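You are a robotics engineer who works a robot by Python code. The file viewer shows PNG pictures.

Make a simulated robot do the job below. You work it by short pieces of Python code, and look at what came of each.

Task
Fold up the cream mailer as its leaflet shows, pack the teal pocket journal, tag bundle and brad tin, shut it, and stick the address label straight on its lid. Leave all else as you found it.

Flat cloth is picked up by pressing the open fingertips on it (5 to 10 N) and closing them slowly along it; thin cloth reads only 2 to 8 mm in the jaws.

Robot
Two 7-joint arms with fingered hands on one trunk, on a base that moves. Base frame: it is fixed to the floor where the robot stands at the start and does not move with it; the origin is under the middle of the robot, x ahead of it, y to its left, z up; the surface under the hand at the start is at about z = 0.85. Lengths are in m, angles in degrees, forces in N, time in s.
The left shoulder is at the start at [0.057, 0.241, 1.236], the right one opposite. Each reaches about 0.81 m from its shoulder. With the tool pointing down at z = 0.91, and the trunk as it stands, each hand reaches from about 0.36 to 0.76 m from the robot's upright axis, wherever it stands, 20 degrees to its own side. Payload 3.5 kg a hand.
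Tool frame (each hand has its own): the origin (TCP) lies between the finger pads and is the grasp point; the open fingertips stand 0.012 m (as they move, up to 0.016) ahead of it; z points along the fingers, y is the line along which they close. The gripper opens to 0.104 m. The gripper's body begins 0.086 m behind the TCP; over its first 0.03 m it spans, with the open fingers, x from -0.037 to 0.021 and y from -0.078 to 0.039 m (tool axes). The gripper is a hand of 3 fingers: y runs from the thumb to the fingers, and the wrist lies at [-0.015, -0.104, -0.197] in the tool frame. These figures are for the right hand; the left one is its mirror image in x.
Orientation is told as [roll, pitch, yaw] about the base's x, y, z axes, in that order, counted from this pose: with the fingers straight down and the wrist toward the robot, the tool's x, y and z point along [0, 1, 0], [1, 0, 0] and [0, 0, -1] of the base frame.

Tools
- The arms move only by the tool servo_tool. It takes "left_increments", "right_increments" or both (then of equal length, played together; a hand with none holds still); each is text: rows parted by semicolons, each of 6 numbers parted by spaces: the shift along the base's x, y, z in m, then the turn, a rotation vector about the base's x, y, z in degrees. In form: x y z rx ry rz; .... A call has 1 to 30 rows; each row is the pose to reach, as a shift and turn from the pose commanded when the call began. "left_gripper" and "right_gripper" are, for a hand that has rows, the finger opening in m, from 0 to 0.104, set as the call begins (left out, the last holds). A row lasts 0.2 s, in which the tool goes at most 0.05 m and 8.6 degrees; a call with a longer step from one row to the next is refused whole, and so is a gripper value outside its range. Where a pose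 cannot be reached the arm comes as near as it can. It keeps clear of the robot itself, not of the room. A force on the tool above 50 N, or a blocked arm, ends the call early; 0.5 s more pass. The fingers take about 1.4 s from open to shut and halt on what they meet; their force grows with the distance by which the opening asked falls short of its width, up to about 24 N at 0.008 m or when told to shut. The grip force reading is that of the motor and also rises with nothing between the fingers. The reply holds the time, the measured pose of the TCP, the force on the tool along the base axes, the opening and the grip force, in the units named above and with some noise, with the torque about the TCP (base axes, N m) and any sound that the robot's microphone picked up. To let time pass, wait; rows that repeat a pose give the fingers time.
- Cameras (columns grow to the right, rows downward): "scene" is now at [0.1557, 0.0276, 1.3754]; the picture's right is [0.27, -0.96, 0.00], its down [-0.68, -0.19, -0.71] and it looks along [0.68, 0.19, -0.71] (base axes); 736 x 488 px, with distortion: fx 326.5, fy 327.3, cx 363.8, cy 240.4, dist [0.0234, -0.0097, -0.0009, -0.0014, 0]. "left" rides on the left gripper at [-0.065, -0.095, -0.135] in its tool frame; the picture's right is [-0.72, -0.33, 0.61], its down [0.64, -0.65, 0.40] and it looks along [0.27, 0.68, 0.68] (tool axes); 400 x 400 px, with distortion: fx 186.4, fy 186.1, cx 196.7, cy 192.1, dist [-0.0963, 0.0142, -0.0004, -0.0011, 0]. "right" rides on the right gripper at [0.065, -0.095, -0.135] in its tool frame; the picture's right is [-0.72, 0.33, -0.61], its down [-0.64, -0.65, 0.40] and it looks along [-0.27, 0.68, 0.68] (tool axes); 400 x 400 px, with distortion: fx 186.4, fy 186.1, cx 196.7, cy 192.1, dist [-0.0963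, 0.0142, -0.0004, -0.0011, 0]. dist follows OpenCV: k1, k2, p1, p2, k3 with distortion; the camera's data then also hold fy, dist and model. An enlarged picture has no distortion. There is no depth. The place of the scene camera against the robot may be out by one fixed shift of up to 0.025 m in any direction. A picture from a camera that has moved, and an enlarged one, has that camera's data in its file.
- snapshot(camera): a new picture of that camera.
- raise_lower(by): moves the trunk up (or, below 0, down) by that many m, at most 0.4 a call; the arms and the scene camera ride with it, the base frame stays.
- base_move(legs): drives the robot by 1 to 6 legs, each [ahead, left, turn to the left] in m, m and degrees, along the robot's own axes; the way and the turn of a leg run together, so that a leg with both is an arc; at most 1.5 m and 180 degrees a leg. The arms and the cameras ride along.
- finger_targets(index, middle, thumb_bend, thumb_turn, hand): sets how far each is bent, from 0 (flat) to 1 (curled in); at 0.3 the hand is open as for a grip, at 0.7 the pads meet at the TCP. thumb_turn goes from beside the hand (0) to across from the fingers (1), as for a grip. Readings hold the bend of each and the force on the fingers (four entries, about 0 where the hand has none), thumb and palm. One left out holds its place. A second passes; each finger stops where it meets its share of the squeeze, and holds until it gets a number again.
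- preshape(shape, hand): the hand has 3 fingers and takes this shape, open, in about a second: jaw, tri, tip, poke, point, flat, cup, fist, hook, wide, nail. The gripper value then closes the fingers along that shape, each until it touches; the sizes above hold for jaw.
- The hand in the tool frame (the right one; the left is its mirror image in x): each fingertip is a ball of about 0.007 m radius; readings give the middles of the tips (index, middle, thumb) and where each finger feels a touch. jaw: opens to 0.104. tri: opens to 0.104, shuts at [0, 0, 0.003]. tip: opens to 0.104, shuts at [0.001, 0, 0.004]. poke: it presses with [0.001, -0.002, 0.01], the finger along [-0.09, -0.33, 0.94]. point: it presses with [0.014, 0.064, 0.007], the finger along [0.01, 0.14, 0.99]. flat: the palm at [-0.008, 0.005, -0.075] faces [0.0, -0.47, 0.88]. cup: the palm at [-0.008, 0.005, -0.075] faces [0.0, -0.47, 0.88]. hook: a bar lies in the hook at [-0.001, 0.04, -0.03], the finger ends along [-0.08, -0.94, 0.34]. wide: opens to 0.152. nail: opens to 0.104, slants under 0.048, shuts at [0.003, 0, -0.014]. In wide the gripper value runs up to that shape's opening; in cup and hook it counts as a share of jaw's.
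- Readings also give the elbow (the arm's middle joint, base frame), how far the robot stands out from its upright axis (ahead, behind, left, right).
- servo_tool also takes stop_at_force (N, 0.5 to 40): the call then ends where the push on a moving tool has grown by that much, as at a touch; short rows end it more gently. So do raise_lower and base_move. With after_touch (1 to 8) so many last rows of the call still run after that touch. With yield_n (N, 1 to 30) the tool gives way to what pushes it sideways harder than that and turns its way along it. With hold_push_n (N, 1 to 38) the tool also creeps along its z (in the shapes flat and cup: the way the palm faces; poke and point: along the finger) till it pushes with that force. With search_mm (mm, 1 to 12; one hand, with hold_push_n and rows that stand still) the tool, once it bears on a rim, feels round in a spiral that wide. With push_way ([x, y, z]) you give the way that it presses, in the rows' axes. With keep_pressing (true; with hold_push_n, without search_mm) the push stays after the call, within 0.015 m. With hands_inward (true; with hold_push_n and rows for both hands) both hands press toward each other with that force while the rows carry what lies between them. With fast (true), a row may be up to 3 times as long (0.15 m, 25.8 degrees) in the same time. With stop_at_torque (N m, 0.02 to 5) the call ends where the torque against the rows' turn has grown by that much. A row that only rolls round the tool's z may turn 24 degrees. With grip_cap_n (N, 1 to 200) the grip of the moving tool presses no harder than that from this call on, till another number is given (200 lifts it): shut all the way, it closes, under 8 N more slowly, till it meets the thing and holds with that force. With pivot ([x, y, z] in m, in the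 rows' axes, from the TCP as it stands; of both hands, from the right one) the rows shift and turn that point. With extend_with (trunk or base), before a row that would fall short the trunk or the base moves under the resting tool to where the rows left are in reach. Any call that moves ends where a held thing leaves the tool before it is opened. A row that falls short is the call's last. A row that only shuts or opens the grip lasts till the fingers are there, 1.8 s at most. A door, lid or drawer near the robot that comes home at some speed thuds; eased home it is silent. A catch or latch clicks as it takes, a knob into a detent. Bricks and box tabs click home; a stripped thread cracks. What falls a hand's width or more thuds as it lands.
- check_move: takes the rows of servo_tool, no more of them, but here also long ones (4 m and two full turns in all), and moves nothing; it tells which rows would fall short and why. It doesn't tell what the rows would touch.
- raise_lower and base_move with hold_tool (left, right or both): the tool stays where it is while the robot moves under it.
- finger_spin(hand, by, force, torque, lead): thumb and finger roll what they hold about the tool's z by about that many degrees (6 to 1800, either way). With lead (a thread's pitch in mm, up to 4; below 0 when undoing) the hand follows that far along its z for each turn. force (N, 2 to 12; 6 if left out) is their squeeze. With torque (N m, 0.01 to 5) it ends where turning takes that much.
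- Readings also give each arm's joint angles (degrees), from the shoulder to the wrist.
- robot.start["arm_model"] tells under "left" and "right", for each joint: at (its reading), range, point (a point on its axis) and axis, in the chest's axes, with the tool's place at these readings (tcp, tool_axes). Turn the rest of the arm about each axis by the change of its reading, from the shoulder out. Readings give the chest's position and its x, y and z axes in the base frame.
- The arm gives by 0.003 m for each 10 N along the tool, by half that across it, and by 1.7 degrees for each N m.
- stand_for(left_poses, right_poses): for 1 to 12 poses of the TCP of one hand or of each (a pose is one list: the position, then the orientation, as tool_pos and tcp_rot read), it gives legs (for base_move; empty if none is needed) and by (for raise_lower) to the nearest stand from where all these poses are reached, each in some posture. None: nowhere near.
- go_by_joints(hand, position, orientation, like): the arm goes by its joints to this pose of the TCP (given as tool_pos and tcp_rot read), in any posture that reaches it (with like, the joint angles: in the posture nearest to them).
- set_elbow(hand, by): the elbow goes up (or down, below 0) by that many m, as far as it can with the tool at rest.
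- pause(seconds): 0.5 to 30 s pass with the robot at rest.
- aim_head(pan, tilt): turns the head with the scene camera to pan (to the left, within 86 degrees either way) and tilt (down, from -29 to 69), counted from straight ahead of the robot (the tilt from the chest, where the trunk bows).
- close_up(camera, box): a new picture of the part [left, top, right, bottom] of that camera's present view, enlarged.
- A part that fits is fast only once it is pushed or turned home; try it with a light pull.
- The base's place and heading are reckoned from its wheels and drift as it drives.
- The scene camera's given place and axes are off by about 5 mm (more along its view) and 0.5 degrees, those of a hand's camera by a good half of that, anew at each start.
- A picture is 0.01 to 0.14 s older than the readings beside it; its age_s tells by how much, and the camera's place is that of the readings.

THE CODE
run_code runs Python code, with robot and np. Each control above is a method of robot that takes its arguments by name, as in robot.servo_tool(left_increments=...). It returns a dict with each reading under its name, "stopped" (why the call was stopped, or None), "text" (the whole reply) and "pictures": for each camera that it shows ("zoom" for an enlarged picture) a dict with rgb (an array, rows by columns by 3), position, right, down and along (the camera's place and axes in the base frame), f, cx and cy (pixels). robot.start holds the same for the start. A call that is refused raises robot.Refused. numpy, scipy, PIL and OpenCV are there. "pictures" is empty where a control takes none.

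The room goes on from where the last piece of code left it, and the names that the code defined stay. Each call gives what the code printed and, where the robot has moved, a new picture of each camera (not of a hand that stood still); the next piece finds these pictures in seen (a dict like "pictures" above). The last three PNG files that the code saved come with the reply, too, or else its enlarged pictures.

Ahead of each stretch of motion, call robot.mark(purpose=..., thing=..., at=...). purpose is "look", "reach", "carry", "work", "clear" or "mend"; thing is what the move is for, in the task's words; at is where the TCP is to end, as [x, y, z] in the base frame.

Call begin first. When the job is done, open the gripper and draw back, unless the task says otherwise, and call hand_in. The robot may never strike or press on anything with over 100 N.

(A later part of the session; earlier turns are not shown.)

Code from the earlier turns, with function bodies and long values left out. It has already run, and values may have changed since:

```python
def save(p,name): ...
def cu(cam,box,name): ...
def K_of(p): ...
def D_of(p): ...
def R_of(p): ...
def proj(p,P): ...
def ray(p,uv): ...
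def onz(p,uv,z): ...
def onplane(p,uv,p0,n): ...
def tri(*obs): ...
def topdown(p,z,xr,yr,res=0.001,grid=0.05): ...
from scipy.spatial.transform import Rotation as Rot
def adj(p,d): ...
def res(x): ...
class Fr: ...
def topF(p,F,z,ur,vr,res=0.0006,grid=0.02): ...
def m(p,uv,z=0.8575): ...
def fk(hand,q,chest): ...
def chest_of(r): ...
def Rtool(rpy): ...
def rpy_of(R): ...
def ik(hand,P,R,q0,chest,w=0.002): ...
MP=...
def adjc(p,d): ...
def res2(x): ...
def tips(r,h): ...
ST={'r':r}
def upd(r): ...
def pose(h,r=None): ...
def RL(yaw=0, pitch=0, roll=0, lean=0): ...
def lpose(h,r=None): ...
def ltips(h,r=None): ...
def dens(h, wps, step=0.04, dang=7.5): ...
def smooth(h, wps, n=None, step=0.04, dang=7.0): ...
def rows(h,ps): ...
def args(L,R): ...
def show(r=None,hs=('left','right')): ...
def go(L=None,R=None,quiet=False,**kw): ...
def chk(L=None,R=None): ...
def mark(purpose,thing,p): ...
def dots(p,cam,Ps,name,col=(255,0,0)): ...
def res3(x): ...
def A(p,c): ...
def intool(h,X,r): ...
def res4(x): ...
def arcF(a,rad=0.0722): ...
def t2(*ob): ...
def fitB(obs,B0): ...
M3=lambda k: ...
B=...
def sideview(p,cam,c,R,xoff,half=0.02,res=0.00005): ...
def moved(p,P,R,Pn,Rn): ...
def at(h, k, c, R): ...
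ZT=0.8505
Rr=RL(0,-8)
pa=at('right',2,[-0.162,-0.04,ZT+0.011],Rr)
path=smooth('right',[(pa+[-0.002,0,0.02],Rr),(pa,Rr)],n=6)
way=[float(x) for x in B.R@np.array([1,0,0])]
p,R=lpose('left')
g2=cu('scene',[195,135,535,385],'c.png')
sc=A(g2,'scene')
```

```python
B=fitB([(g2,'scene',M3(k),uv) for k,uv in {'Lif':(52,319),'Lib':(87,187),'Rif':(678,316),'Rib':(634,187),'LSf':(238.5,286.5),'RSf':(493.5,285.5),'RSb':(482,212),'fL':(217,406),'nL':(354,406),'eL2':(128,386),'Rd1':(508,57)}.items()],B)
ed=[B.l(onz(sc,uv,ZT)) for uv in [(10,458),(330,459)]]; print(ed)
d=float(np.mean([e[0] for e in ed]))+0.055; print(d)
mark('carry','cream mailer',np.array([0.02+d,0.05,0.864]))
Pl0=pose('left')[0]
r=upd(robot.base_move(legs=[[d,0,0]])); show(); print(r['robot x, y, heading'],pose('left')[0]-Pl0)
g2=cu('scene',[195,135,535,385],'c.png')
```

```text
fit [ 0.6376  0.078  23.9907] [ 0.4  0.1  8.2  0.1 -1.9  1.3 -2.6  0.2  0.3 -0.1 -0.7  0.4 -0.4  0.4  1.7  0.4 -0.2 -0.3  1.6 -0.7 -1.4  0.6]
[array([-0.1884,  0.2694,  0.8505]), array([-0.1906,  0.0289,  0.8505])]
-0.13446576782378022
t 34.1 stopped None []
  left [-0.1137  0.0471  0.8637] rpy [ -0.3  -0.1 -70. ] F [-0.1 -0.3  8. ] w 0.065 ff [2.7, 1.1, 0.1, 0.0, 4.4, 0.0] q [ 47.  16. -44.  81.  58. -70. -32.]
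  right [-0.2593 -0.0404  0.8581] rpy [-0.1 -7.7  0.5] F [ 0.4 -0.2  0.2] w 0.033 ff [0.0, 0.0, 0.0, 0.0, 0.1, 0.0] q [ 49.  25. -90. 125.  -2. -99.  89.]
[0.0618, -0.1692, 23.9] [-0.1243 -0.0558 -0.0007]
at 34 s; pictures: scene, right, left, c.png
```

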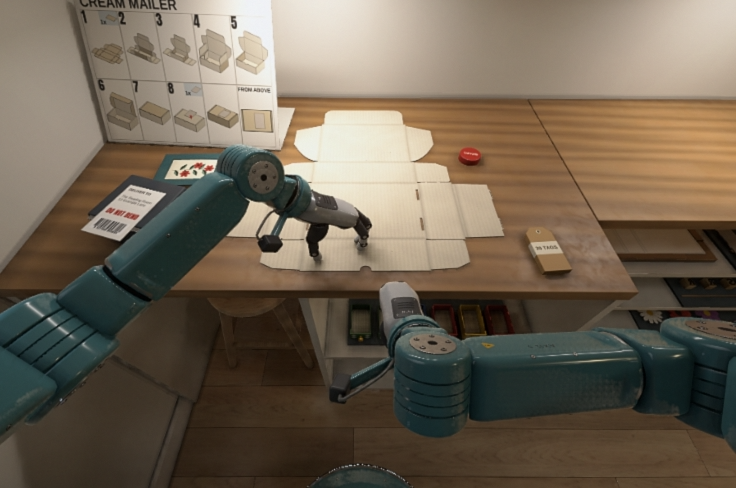

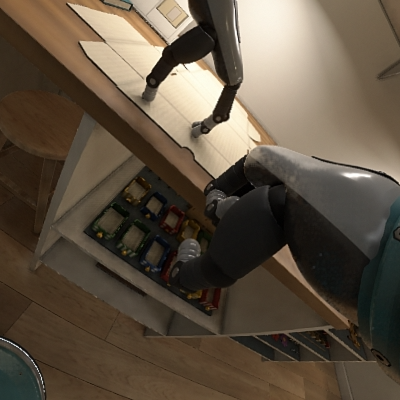

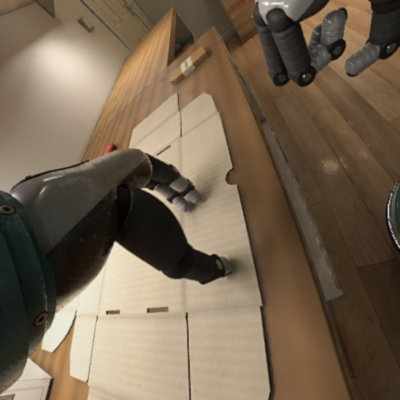

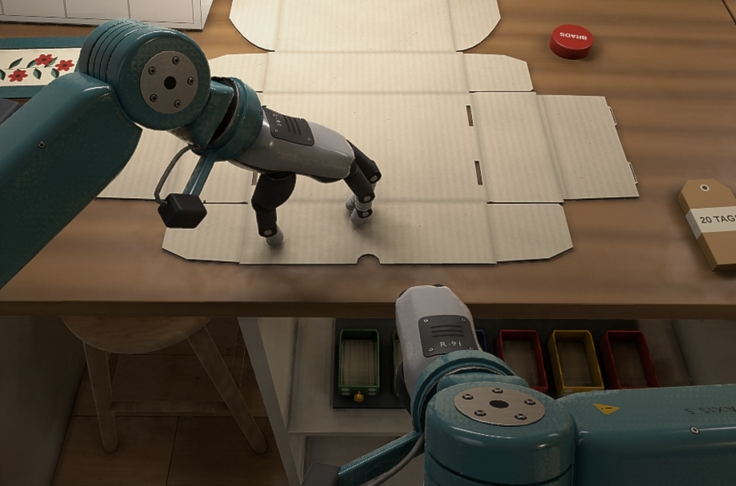

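```python
print(r['text'])
g3=cu('right',[125,70,235,150],'a.png'); g4=cu('left',[190,235,250,295],'b.png')
```

```text
t: 34.1
left_tool_pos: [0.5146, 0.0748, 0.8637]
left_tcp_rot: [-0.3, -0.1, -46.0]
left_wrist_force: [0.0, -0.3, 8.0]
left_ft_torque: [-0.01, 0.06, -0.06]
left_width: 0.065
left_grasp_force: 0.5
left_shape: jaw
left_bend: [0.45, 0.44, 0.45, 0.99]
left_finger forces: [2.7, 1.1, 0.1, 0.0, 4.4, 0.0]
left_fingertips: [[-0.0059, 0.0398, 0.0038], [0.0109, 0.0409, 0.0035], [-0.0006, -0.04, 0.003]]
left_touch: [[-0.0113, 0.0433, 0.0121], [0.009, 0.0394, 0.0116], [-0.0036, -0.0446, 0.0105]]
left_joint angles: [46.7, 16.2, -43.7, 80.8, 57.7, -70.2, -32.5]
left_elbow: [0.1811, 0.2162, 1.0251]
right_tool_pos: [0.4171, -0.0644, 0.8581]
right_tcp_rot: [-0.1, -7.7, 24.5]
right_wrist_force: [0.4, 0.0, 0.2]
right_ft_torque: [0.02, -0.01, 0.0]
right_width: 0.033
right_grasp_force: 0.0
right_shape: fingers
right_bend: [1.0, 0.93, 0.47, 1.0]
right_finger forces: [0.0, 0.0, 0.0, 0.0, 0.1, 0.0]
right_fingertips: [[0.0055, -0.0052, -0.0583], [-0.0095, -0.0044, -0.0471], [0.0008, -0.0258, -0.0152]]
right_joint angles: [48.6, 25.2, -89.5, 124.6, -1.8, -98.9, 88.6]
right_elbow: [0.4279, -0.3833, 1.0274]
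trunk travel left (down, up): [-0.332, 0.423]
robot x, y, heading: [0.0618, -0.1692, 23.9]
stands out: [0.557, 0.24, 0.381, 0.397]
chest position: [0.094, -0.1556, 1.2376]
chest axes: [[0.9108, 0.3999, -0.1027], [-0.402, 0.9156, 0.0001], [0.0941, 0.0412, 0.9947]]
head pan, tilt: [0.0, 51.9]
at 34 s; pictures: a.png, b.png
```

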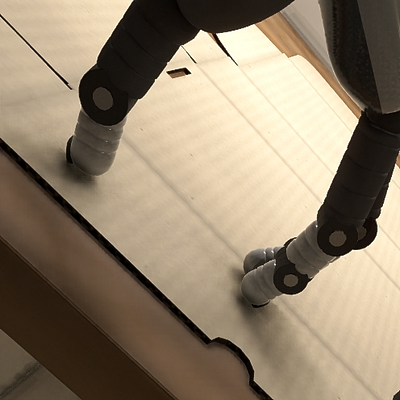

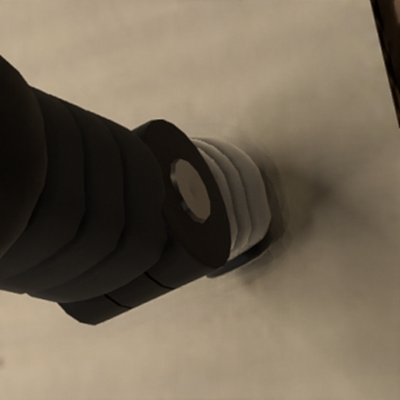

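```python
def rows(h,ps):
    P0,Rq=pose(h); F=np.array(ST['r'][h+'_wrist_force'])
    if np.linalg.norm(F)>3 and ST.get('comp',True): P0=P0-0.00055*F
    out=[]
    for p,R in ps:
        d=B.w(p)-P0; rv=Rot.from_matrix(B.R@R@Rq.T).as_rotvec(degrees=True)
        out.append(' '.join('%.5f'%x for x in d)+' '+' '.join('%.3f'%x for x in rv))
    return '; '.join(out)
def still(h,n,**kw):
    r=upd(robot.servo_tool(**{h+'_increments':'; '.join(['0 0 0 0 0 0']*n)},**kw)); show(r,[h]); return r
B=fitB([(g2,'scene',M3(k),uv) for k,uv in {'Rif':(638,197),'Rib':(604,97),'RSf':(479,173),'RSb':(470,116),'fL':(239,263),'fR':(497,261),'nL':(357,262),'eL2':(163,248),'eR2':(573,247)}.items()],B)
mark('mend','cream mailer',[-0.07,0.06,0.865])
go(L=smooth('left',[([-0.105,0.05,0.885],RL(-65)),([-0.07,0.06,0.885],RL(-40))]))
r=upd(robot.preshape(shape='flat',hand='left')); print(r['left_fingertips'],r['left_bend']); print(ltips('left'))
```

```text
fit [ 0.6374  0.0744 23.9287] [ 0.   0.4 -1.  -0.2 -0.3  0.  -0.2  0.2  2.3 -0.1 -0.4  1.6  0.4  0.7  1.2 -1.  -1.  -0.3]
t 35.6 stopped None []
  left [-0.0694  0.0604  0.8895] rpy [ -0.3  -0.1 -40.3] F [ 0.6 -0.7 -0.5] w 0.0695 ff [0.1, 0.0, 0.0, 0.0, 0.1, 0.0] q [ 47.  14. -41.  85.  37. -71.   0.]
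[[-0.0114, 0.0913, -0.0202], [0.0103, 0.1054, -0.0179], [-0.0458, 0.0532, -0.0452]] [0.05, 0.01, 0.73, 0.17]
[[-0.0073 -0.0074  0.9097]
 [ 0.0175 -0.      0.9072]
 [-0.0585 -0.0088  0.9348]]
at 37 s; pictures: scene, left
```

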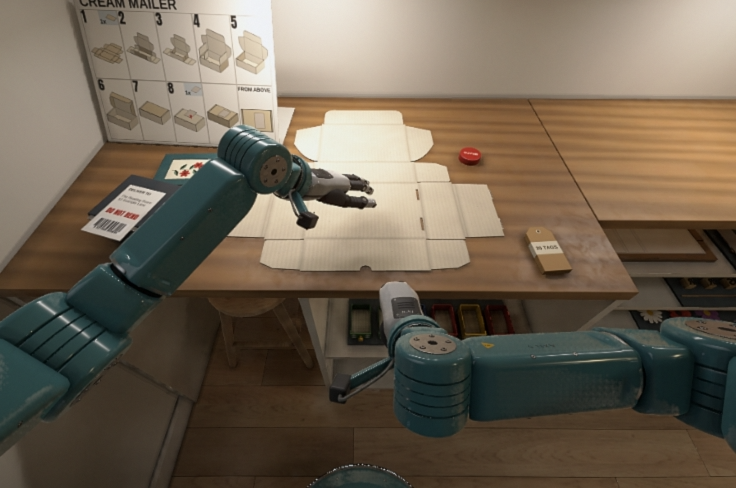

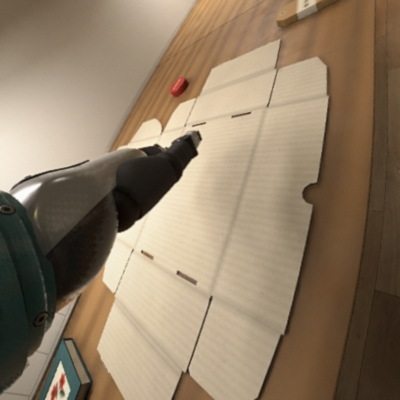

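```python
ST['comp']=False
Rl=RL(-40,4,0)
tm=np.mean(np.array(ST['r']['left_fingertips'][:2]),0)
pl=np.array([0.005,0.0,0.8526+0.007+0.004])-Rl@tm
mark('mend','cream mailer',pl)
go(L=smooth('left',[(pl,Rl)],n=4)); print(ltips('left'))
r=still('left',6,hold_push_n=5,push_way=[0,0,-1]); print(ltips('left'), r.get('left_touch'), r['left_fingertips'])
p,R=lpose('left')
mark('carry','cream mailer',p+[-0.134,0,0])
sx=[0.03,0.1,0.2,0.32,0.45,0.58,0.7,0.82,0.92,0.98,1,1]
r=go(L=[(p+[-0.134*x,0,0],R) for x in sx],hold_push_n=5,push_way=[0,0,-1]); print(ltips('left'))
g2=cu('scene',[195,135,535,385],'c.png')
```

```text
t 37.7 stopped None []
  left [-0.072   0.0643  0.8514] rpy [  0.3   3.9 -39.9] F [-0.  -0.3 -0.1] w 0.096 ff [0.0, 0.0, 0.1, 0.1, 0.1, 0.0] q [ 46.  12. -43.  78.  35. -69.  -1.]
[[-0.0051 -0.007   0.8685]
 [ 0.0168  0.0034  0.8644]
 [-0.0525 -0.0043  0.8939]]
t 39.4 stopped None []
  left [-0.0716  0.0641  0.8441] rpy [  0.5   3.3 -39.9] F [-1.8  0.3  3. ] w 0.096 ff [0.0, 3.1, 0.1, 0.0, 0.1, 0.1] q [ 46.  12. -43.  77.  35. -67.  -2.]
[[-0.005  -0.0071  0.8622]
 [ 0.0179  0.0029  0.859 ]
 [-0.0526 -0.0043  0.8871]] [None, [0.0111, 0.1068, -0.0149], None] [[-0.0116, 0.0956, -0.0237], [0.0107, 0.1069, -0.021], [-0.0398, 0.0559, -0.0466]]
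t 42.1 stopped None []
  left [-0.2027  0.064   0.8415] rpy [  0.5   2.6 -39.6] F [ 0.9 -0.6  7. ] w 0.096 ff [0.0, 6.7, 0.0, 0.1, 0.0, 0.0] q [ 28.  22. -45. 111.  24. -76.  13.]
[[-0.1359 -0.0067  0.8607]
 [-0.1133  0.0029  0.8572]
 [-0.1838 -0.0039  0.8852]]
at 42 s; pictures: scene, left, c.png
```

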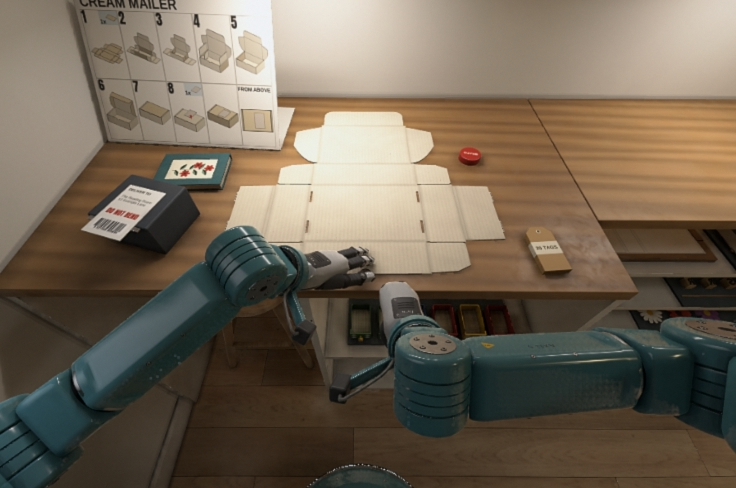

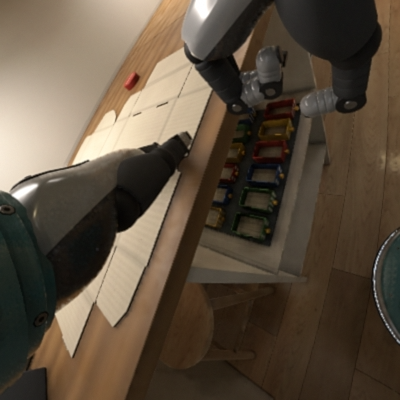

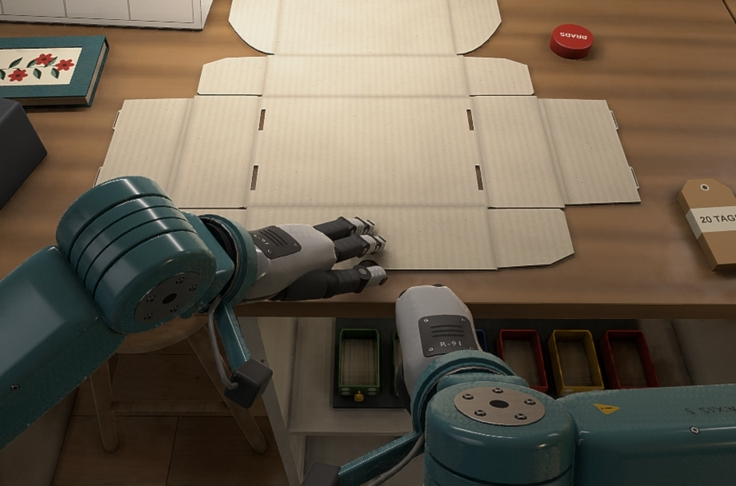

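```python
B=fitB([(g2,'scene',M3(k),uv) for k,uv in {'Rif':(640,202),'Rib':(605,100),'RSf':(479.5,177),'RSb':(470.5,120),'LSf':(254,177),'LSb':(262,120),'Lib':(124,99),'fR':(497,267),'eR2':(574,253),'eBL':(202,65)}.items()],B)
sc=A(g2,'scene'); ed=[B.l(onz(sc,uv,ZT)) for uv in [(10,301),(380,302),(730,304)]]; print(ed)
ZT=0.850
Rl=RL(-10,6,0); Rr=RL(10,5,0)
pl=at('left',1,[0.090,0.232,ZT+0.012],Rl)
mark('mend','cream mailer',pl)
p,R=lpose('left'); pr0,Rr0=lpose('right')
pr=np.array([0.090,-0.232,ZT+0.03])-Rr@np.array([0.008,0.075,-0.003])
Lp=smooth('left',[(p+[0.0,0.01,0.03],R),(pl+[0,0,0.025],Rl),(pl+[0,0,0.008],Rl)])
Rp=smooth('right',[(pr0+[0.01,-0.02,0.04],Rr0),(pr,Rr)],n=len(Lp))
chk(Lp,Rp)
go(Lp,Rp)
r=upd(robot.finger_targets(index=0.2,hand='right')); print(r['right_fingertips'],ltips('right'),ltips('left'))
```

```text
fit [ 0.6309  0.0723 24.0591] [-0.7 -0.1 -1.3  0.1 -0.6  0.4 -0.7 -0.   1.4  0.6  0.5 -0.2  1.6  0.6  0.2  1.2 -0.9 -1.   1.7  0. ]
[array([-0.1814,  0.3163,  0.8505]), array([-0.1838, -0.0092,  0.8505]), array([-0.1873, -0.3207,  0.8505])]
every row is in reach
left fingertips at the last pose, as now bent (base frame): [[0.612, 0.297, 0.87], [0.617, 0.32, 0.864], [0.583, 0.261, 0.898]]
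right fingertips at the last pose, as now bent (base frame): [[0.748, -0.146, 0.942], [0.757, -0.158, 0.931], [0.731, -0.164, 0.901]]
t 44.7 stopped None []
  left [-0.0228  0.2409  0.8593] rpy [ -0.2   7.5 -10.1] F [ 0.2  0.6 -0.2] w 0.096 ff [0.1, 0.0, 0.0, 0.0, 0.0, 0.0] q [ 46.  23. -30.  75.  31. -73.  11.]
  right [ 0.0175 -0.2529  0.8843] rpy [ 0.4  4.9 10.1] F [ 0.5 -0.2 -0.1] w 0.033 ff [0.0, 0.1, 0.0, 0.0, 0.0, 0.0] q [ 71.  35. -73.  64.  60. -52.  20.]
[[0.0073, 0.0, -0.0323], [-0.0095, -0.0044, -0.0471], [0.0022, -0.0265, -0.0154]] [[ 0.0188 -0.2453  0.9161]
 [ 0.0187 -0.2624  0.9312]
 [-0.0077 -0.2551  0.9015]] [[0.0715 0.2126 0.8703]
 [0.0854 0.2315 0.8653]
 [0.0308 0.1912 0.8982]]
at 46 s; pictures: scene, right, left
```

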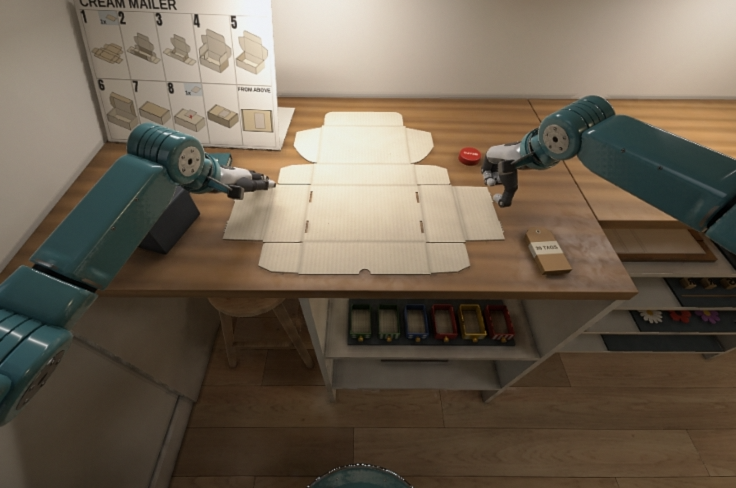

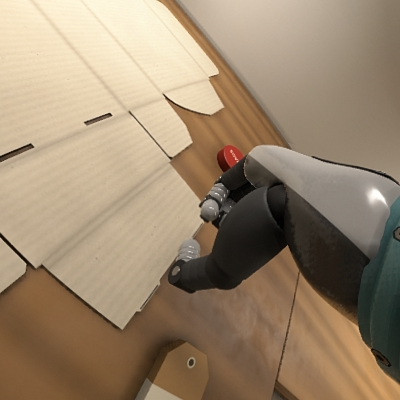

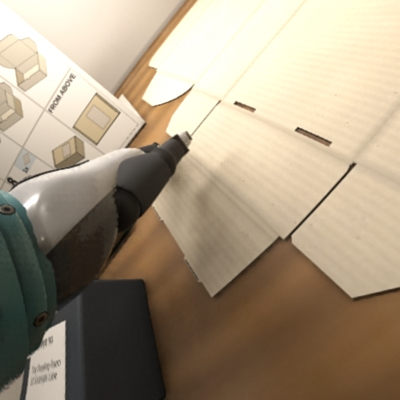

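```python
r=robot.snapshot(camera='right'); print(r['text'])
```

```text
taken
at 46 s; pictures: none, as the robot has not moved
```

```python
print(r.keys()); save(r['pictures']['right'],'a.png')
Rl=RL(-10,6,0)
pl=at('left',1,[0.090,0.232,ZT+0.0085],Rl)
r=go(L=smooth('left',[(pl,Rl)],n=4)); print(ltips('left'),r['right_fingertips'],r['right_bend'],ltips('right'))
```

```text
dict_keys(['stopped', 'text', 'taken', 'pictures'])
t 47.2 stopped None []
  left [-0.017   0.2419  0.8504] rpy [  0.    6.1 -10.2] F [0.2 0.5 0. ] w 0.096 ff [0.0, 0.0, 0.0, 0.1, 0.1, 0.0] q [ 45.  22. -30.  73.  30. -70.  11.]
[[0.077  0.2133 0.8638]
 [0.091  0.2322 0.8592]
 [0.0356 0.192  0.8908]] [[0.0057, 0.0287, -0.0085], [-0.0095, -0.0044, -0.0471], [0.0022, -0.0265, -0.0154]] [0.6, 0.93, 0.47, 1.0] [[ 0.0452 -0.242   0.8899]
 [ 0.0187 -0.2624  0.9312]
 [-0.0077 -0.2551  0.9015]]
at 47 s; pictures: scene, right, left, a.png
```

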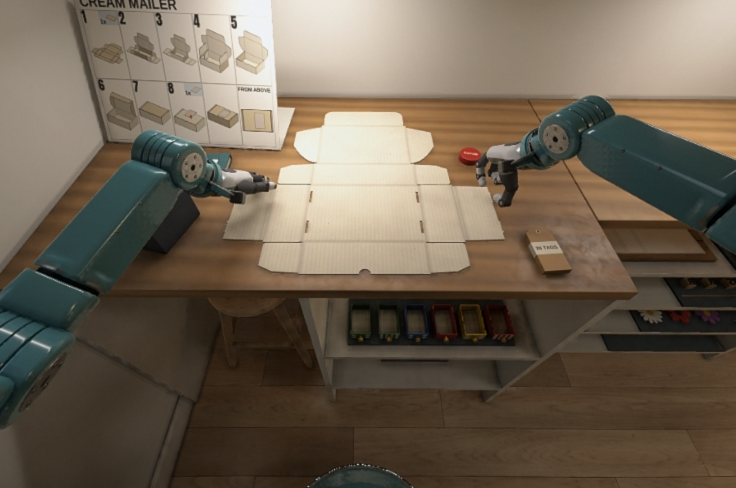

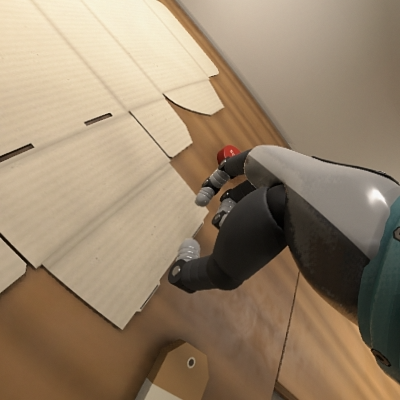

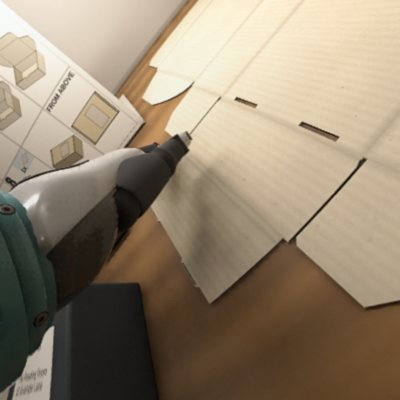

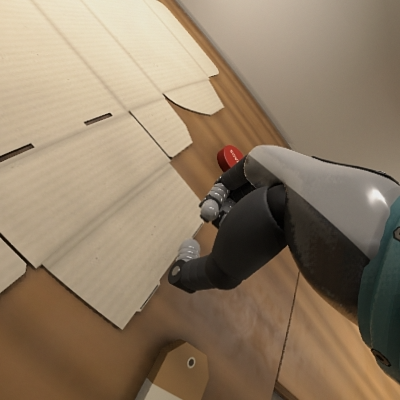

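```python
Rr=RL(10,5,0)
pr=np.array([0.090,-0.232,ZT+0.014])-Rr@np.array([0.007,0.074,-0.001])
r=go(R=smooth('right',[(pr,Rr)],n=9)); print(r['right_fingertips'],r['right_bend'],ltips('right'))
```

```text
t 49.5 stopped None []
  right [ 0.0205 -0.2517  0.8692] rpy [-0.3  5.  10.1] F [ 0.3 -0.7  0.6] w 0.0806 ff [0.1, 0.1, 0.0, 0.0, 0.1, 0.1] q [ 70.  34. -73.  61.  59. -51.  20.]
[[0.0069, 0.0687, -0.0018], [-0.0095, -0.0044, -0.0471], [0.0022, -0.0265, -0.0154]] [0.23, 0.93, 0.44, 1.0] [[ 0.0868 -0.2328  0.865 ]
 [ 0.0219 -0.2608  0.9166]
 [-0.0045 -0.2538  0.8868]]
at 49 s; pictures: scene, right
```

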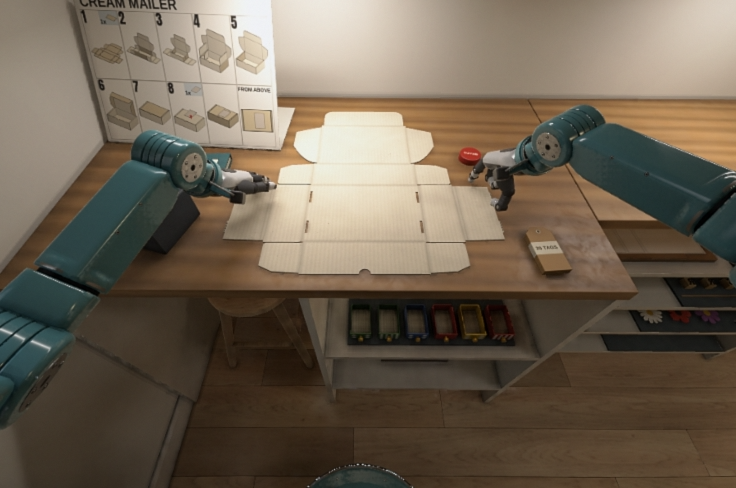

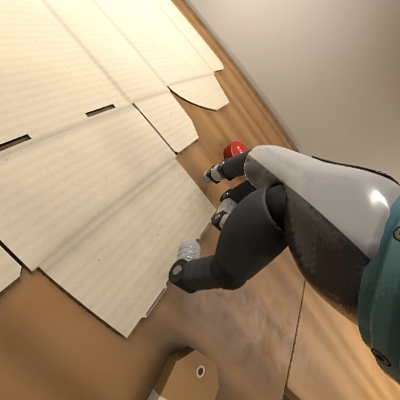

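```python
pl,Rl=lpose('left'); pr,Rr=lpose('right')
go([(pl+[0,0,-0.002],Rl)]*3,[(pr+[0,0,-0.0075],Rr)]*3,quiet=True)
pl,Rl=lpose('left'); pr,Rr=lpose('right')
r=go([(pl,Rl)]*4,[(pr,Rr)]*4,hold_push_n=2.5,push_way=[0,0,-1]); tl=ltips('left')[1]; tr=ltips('right')[0]; print(tl,tr)
pl,Rl=lpose('left'); pr,Rr=lpose('right')
mark('carry','cream mailer',pl+[-0.14,0,0])
sx=[0.15,0.35,0.55,0.8,1,1]
r=go([(pl+[(0.05-tl[0])*x,0,0],Rl) for x in sx],[(pr+[(0.05-tr[0])*x,0,0],Rr) for x in sx],hold_push_n=2.5,push_way=[0,0,-1]); print(ltips('left')[1],ltips('right')[0])
g2=cu('scene',[195,135,535,385],'c.png')
```

```text
t 51.7 stopped None []
  left [-0.0175  0.2419  0.8461] rpy [  0.    5.6 -10.2] F [-0.3 -0.3  1.2] w 0.096 ff [0.1, 2.3, 0.0, 0.0, 0.0, 0.0] q [ 45.  22. -30.  73.  30. -69.  11.]
  right [ 0.0198 -0.2516  0.8584] rpy [-0.3  4.9 10.1] F [ 0.5 -1.2  0.8] w 0.0861 ff [0.1, 0.1, 0.0, 0.0, 0.0, 0.0] q [ 69.  33. -73.  60.  59. -50.  19.]
[0.0901 0.2341 0.8554] [ 0.0914 -0.2307  0.8568]
t 53.4 stopped None []
  left [-0.0577  0.2417  0.8458] rpy [ -0.1   5.3 -10.2] F [ 0.4 -0.2  2.7] w 0.096 ff [0.1, 3.2, 0.1, 0.0, 0.0, 0.0] q [ 37.  27. -29.  86.  29. -72.  15.]
  right [-0.0223 -0.252   0.8586] rpy [-0.2  4.4 10.1] F [-1.1  0.7  3.7] w 0.0835 ff [2.7, 0.1, 0.0, 0.0, 0.0, 0.1] q [ 65.  41. -73.  76.  53. -51.  29.]
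[0.0506 0.233  0.8558] [ 0.0475 -0.2324  0.8568]
at 53 s; pictures: scene, right, left, c.png
```

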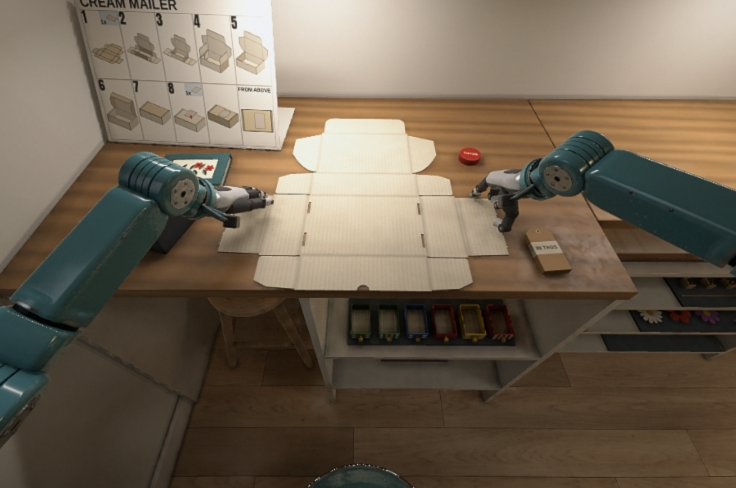

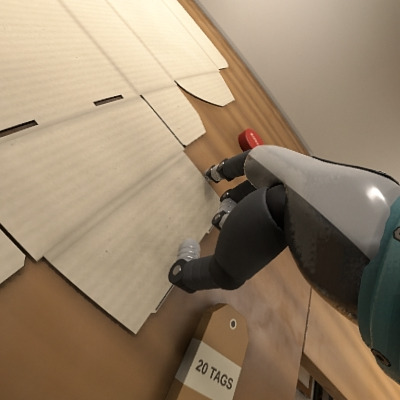

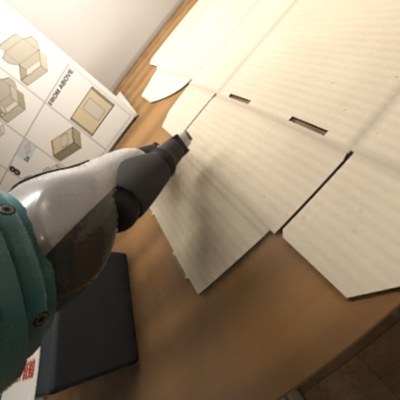

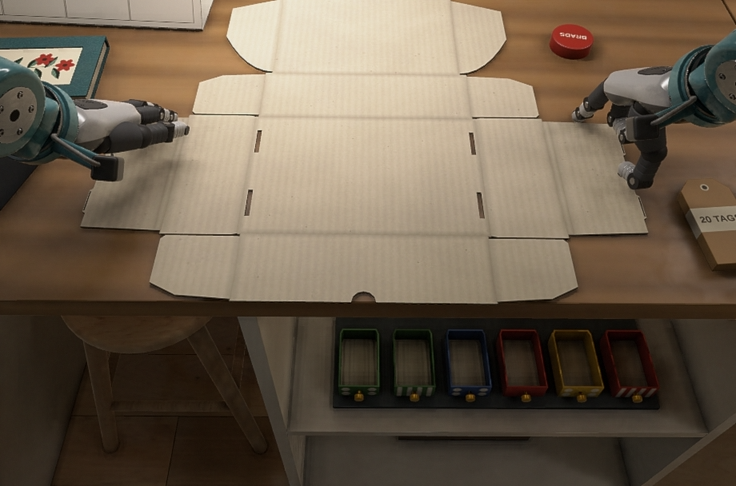

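```python
pl,Rl=lpose('left'); pr,Rr=lpose('right')
sx=[0.06,0.17,0.3,0.44,0.58,0.72,0.85,0.95,1,1]
r=go([(pl+[-0.097*x,0,0],Rl) for x in sx],[(pr+[-0.094*x,0,0],Rr) for x in sx],hold_push_n=2.5,push_way=[0,0,-1]); print(ltips('left')[1],ltips('right')[0])
g2=cu('scene',[195,135,535,385],'c.png')
g3=cu('right',[0,60,220,400],'a.png')
```

```text
t 55.7 stopped None []
  left [-0.1523  0.2414  0.8453] rpy [  0.    5.3 -10.3] F [ 0.3 -0.3  3.4] w 0.096 ff [0.1, 3.0, 0.0, 0.1, 0.0, 0.1] q [ 21.  35. -26. 111.  26. -77.  24.]
  right [-0.1161 -0.2522  0.853 ] rpy [-0.2  4.5 10. ] F [0.2 0.5 1.8] w 0.0927 ff [2.3, 0.0, 0.0, 0.0, 0.1, 0.0] q [ 56.  54. -72. 102.  42. -56.  45.]
[-0.0457  0.232   0.8545] [-0.0384 -0.2246  0.8562]
at 56 s; pictures: scene, right, left, c.png, a.png
```

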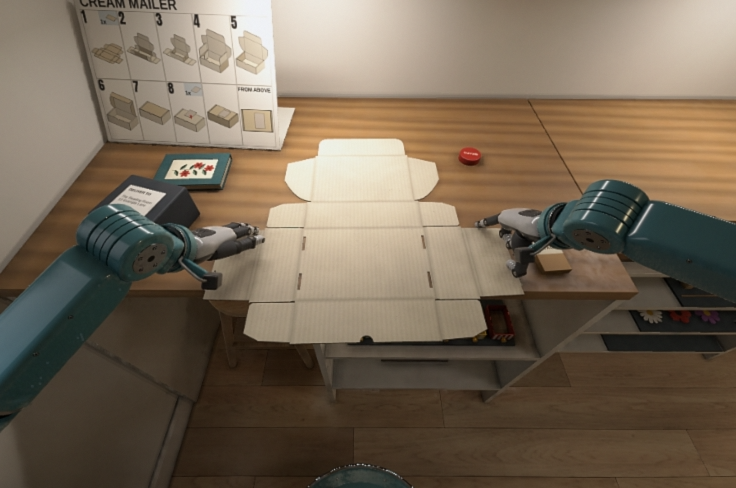

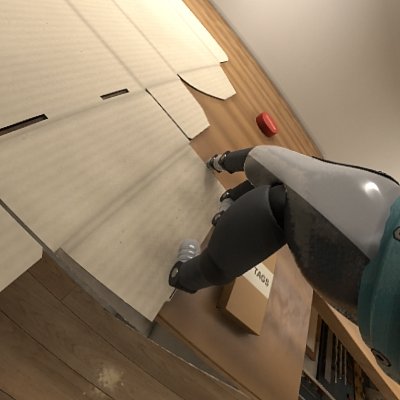

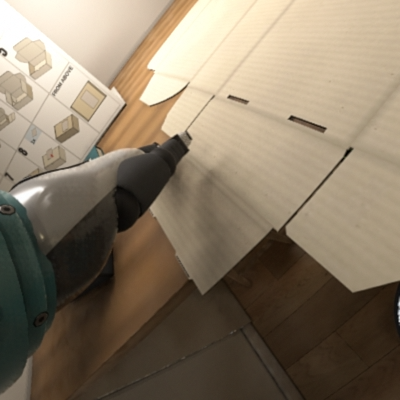

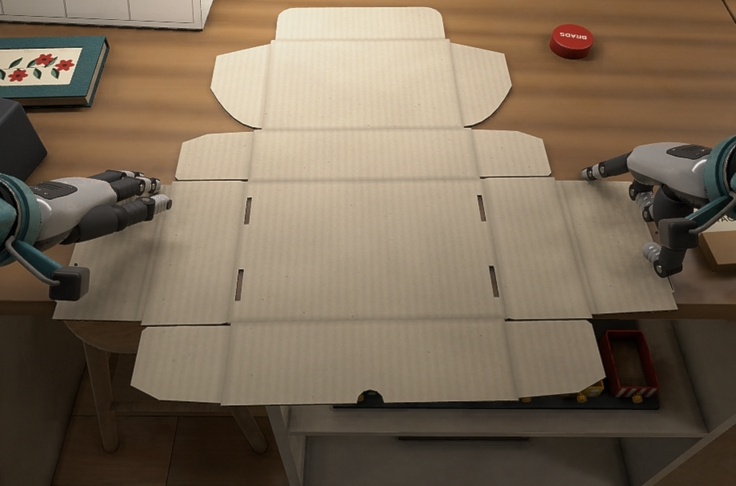

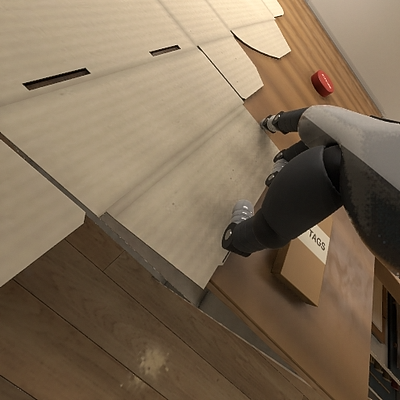

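```python
B=fitB([(g2,'scene',M3(k),uv) for k,uv in {'Rif':(678,309),'Lif':(52,319),'RSf':(493.5,281.5),'RSb':(481.5,208),'LSf':(239,285),'LSb':(248,210),'eBL':(183,142),'Ld1':(217,56),'Rd1':(504,54),'lTL':(271,41)}.items()]+[(g3,'right',M3('RSf'),(57,78.5)),(g3,'right',M3('RSb'),(165,50.5))],Fr([0.515,0.02,0],25))
sc=A(g2,'scene'); ed=[B.l(onz(sc,uv,ZT)) for uv in [(10,301),(730,304)]]; print(ed)
for k,uv in {'fL':(220,403),'fR':(519,398),'eL2':(131,384),'eR2':(605,378)}.items(): print(k,B.l(onplane(sc,uv,B.w([MP[k][0],0,0]),B.R[:,0])))
show(); print(B.l([*ST['r']['robot x, y, heading'][:2],0]))
ZH=0.851
def wallF(th,v,rad=0.063,off=0.009):
    a=np.radians(th); return np.array([-0.079-rad*np.cos(a)-off*np.sin(a),v,ZH+rad*np.sin(a)-off*np.cos(a)])
Rr=RL(30,-24)
pr,Rr0=lpose('right')
pre=at('right',2,[-0.166,-0.075,0.838],Rr)
Rp=smooth('right',[(pr+[0,0.01,0.035],Rr0),(pre+[0,-0.02,0.045],Rr),(pre,Rr)])
chk(R=Rp+[(at('right',2,wallF(t,-0.075),Rr),Rr) for t in (0,20,40,60,80,100,120)])
```

```text
fit [ 0.517   0.0243 24.6796] [-3.2  0.9  1.9 -0.4 -0.7 -0.7 -0.9  0.1  0.9 -0.9  0.2  0.5 -0.1  0.7 -0.5 -0.4 -0.8  0.3 -0.3 -0.9  0.1  4.1 -1.7  2.9]
[array([-0.0539,  0.3147,  0.85  ]), array([-0.0668, -0.3231,  0.85  ])]
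fL [-0.1506  0.1187  0.854 ]
fR [-0.1506 -0.1189  0.8538]
eL2 [-0.133   0.1925  0.8522]
eR2 [-0.133  -0.1943  0.8486]
t 55.7 stopped None []
  left [-0.0262  0.2392  0.8453] rpy [  0.    5.3 -10.9] F [ 0.3 -0.3  3.4] w 0.096 ff [0.1, 3.0, 0.0, 0.1, 0.0, 0.1] q [ 21.  35. -26. 111.  26. -77.  24.]
  right [ 0.0048 -0.2549  0.853 ] rpy [-0.2  4.5  9.4] F [0.2 0.5 1.8] w 0.0927 ff [2.3, 0.0, 0.0, 0.0, 0.1, 0.0] q [ 56.  54. -72. 102.  42. -56.  45.]
[-0.495   0.0138  0.    ]
every row is in reach
right fingertips at the last pose, as now bent (base frame): [[0.546, 0.023, 0.946], [0.511, -0.065, 0.946], [0.498, -0.066, 0.908]]
at 56 s; pictures: scene
```

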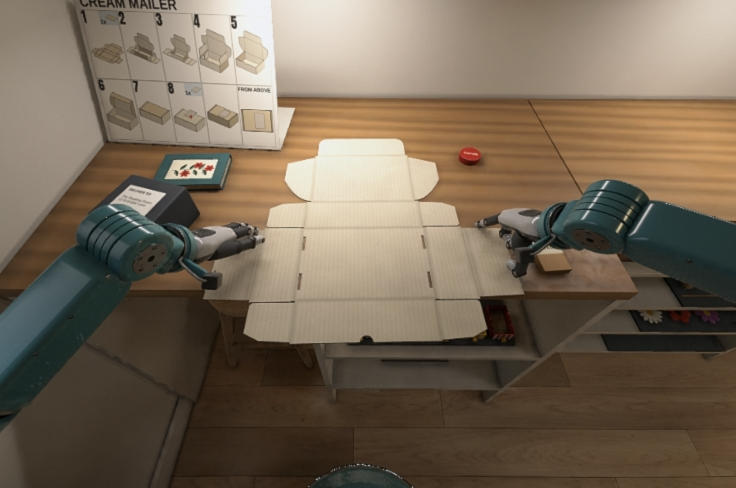

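```python
pl,Rl0=lpose('left')
Rl=RL(-70,0)
mark('reach','cream mailer',pre)
Lp=smooth('left',[(pl+[0,0,0.035],Rl0),([0.02,0.075,0.885],Rl)])
Rp=smooth('right',[(pr+[0,0.01,0.035],Rr0),(pre+[0,-0.02,0.045],Rr),(pre+[0,0,0.03],Rr)],n=len(Lp))
go(Lp,Rp)
r=upd(robot.preshape(shape='poke',hand='left')); print(r['left_fingertips'],r['right_fingertips'])
pre=at('right',2,[-0.166,-0.075,0.840],Rr)
r=go(smooth('left',[([0.02,0.075,0.8645],Rl)],n=4),smooth('right',[(pre,Rr)],n=4)); print(ltips('left'),ltips('right'))
r=still('left',5,hold_push_n=10,push_way=[0,0,-1],keep_pressing=True); print(ltips('left'),r.get('left_touch'))
```

```text
t 58.4 stopped None []
  left [0.0177 0.0752 0.8845] rpy [ -0.1   0.6 -70.2] F [ 0.3  0.5 -0.7] w 0.096 ff [0.1, 0.1, 0.0, 0.0, 0.0, 0.0] q [ 47.  20. -41.  86.  59. -74. -31.]
  right [-0.1388 -0.06    0.8621] rpy [ -0.2 -23.6  29.7] F [-0.7 -0.2  0.3] w 0.0911 ff [0.1, 0.0, 0.0, 0.1, 0.0, 0.0] q [ 28.  47. -76. 132. -22. -55.  66.]
[[-0.0004, 0.0051, 0.0039], [0.009, -0.0028, -0.0442], [-0.0117, 0.0014, -0.0391]] [[0.0136, 0.0784, -0.0075], [-0.0095, -0.0044, -0.0471], [0.0016, -0.0264, -0.015]]
t 60.6 stopped None []
  left [0.0207 0.0741 0.8653] rpy [  0.1   0.  -70. ] F [-0.9  0.1  0.5] w 0.0 ff [0.0, 0.0, 0.0, 0.0, 0.0, 0.0] q [ 46.  19. -42.  82.  59. -71. -34.]
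  right [-0.1389 -0.0605  0.8369] rpy [  0.  -23.6  30.3] F [0.2 0.2 0.5] w 0.0911 ff [0.0, 0.0, 0.0, 0.0, 0.1, 0.1] q [ 27.  46. -78. 127. -26. -50.  70.]
[[0.019  0.0726 0.8627]
 [0.028  0.0809 0.9124]
 [0.0138 0.0749 0.9057]] [[-0.0863 -0.014   0.8752]
 [-0.1539 -0.0803  0.8783]
 [-0.1658 -0.0744  0.8401]]
t 61.8 stopped None []
  left [0.0218 0.0737 0.8633] rpy [  0.2  -0.4 -70. ] F [ 0.3 -0.1  9.5] w 0.0 ff [9.1, 0.0, 0.1, 0.0, 0.1, 0.0] q [ 45.  19. -42.  82.  59. -70. -34.]
[[0.0203 0.0742 0.8616]
 [0.029  0.0808 0.9104]
 [0.0147 0.0747 0.9037]] [[-0.0054, 0.0014, 0.0096], None, None]
at 62 s; pictures: scene, right, left
```

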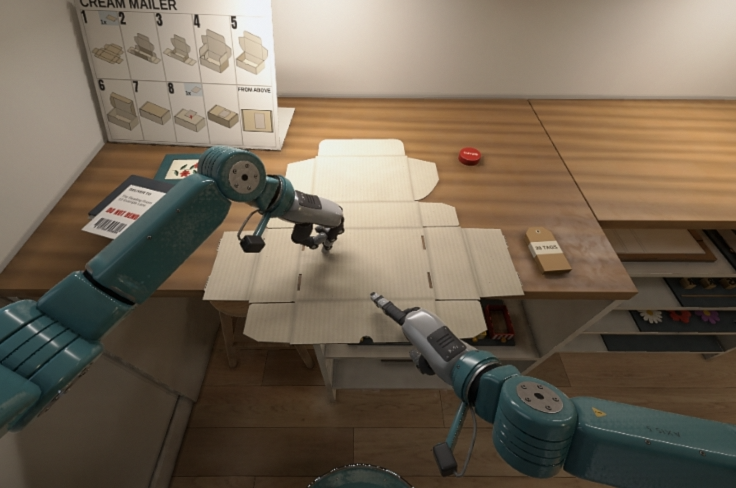

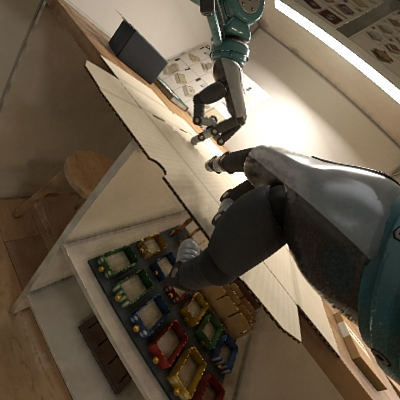

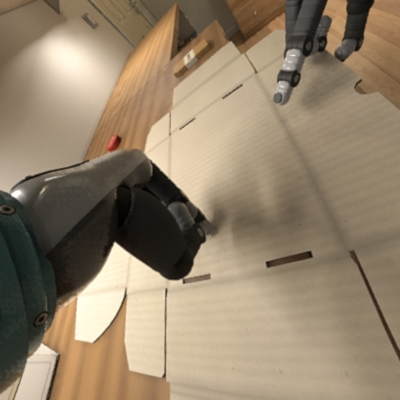

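```python
mark('work','cream mailer',at('right',2,wallF(112,-0.075),Rr))
ps=[(at('right',2,c,Rr),Rr) for c in ([-0.157,-0.075,0.840],[-0.147,-0.075,0.840],wallF(0,-0.075))]+[(at('right',2,wallF(t,-0.075),Rr),Rr) for t in (8,18,28,38,47,50,50,50)]
r=go(R=ps); show(); print(ltips('right'),r.get('right_touch'))
```

```text
t 64.5 stopped None []
  right [-0.1004 -0.0622  0.8906] rpy [  0.  -24.5  29.6] F [-2.9 -2.5 -3.4] w 0.0945 ff [0.1, 0.0, 0.0, 0.0, 4.4, 0.0] q [ 36.  47. -75. 131. -13. -54.  65.]
t 64.5 stopped None []
  left [0.0242 0.074  0.8694] rpy [  0.5  -0.4 -69.8] F [ 2.5  2.1 11.6] w 0.0 ff [11.0, 0.0, 0.1, 0.1, 0.0, 0.0] q [ 46.  19. -41.  83.  59. -71. -34.]
  right [-0.1004 -0.0622  0.8906] rpy [  0.  -24.5  29.6] F [-2.9 -2.5 -3.4] w 0.0945 ff [0.1, 0.0, 0.0, 0.0, 4.4, 0.0] q [ 36.  47. -75. 131. -13. -54.  65.]
[[-0.0478 -0.0166  0.9299]
 [-0.1161 -0.0821  0.9316]
 [-0.1292 -0.077   0.8912]] [None, None, [-0.0001, -0.0253, -0.0184]]
at 64 s; pictures: scene, right, left
```

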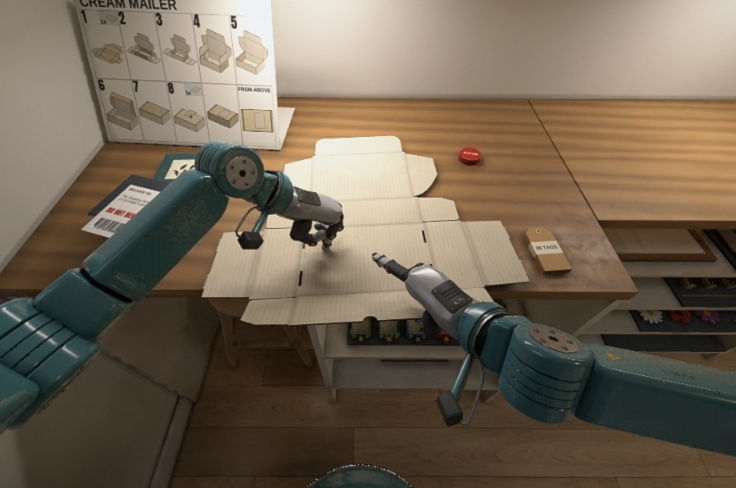

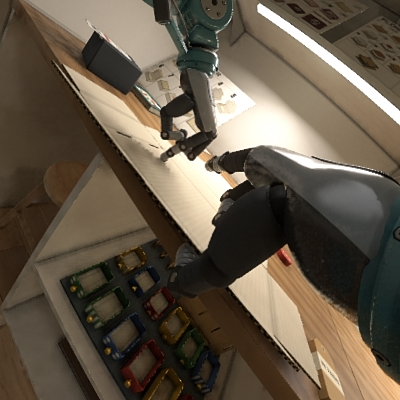

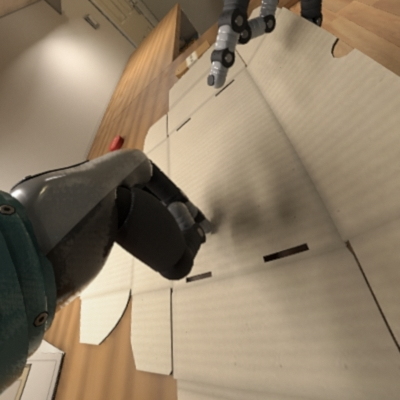

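```python
h0=cu('scene',[195,130,535,356],'a.png'); h1=cu('left',[180,0,400,300],'b.png'); h2=cu('right',[40,40,340,400],'c.png')
```

```text
at 64 s; pictures: a.png, b.png, c.png
```

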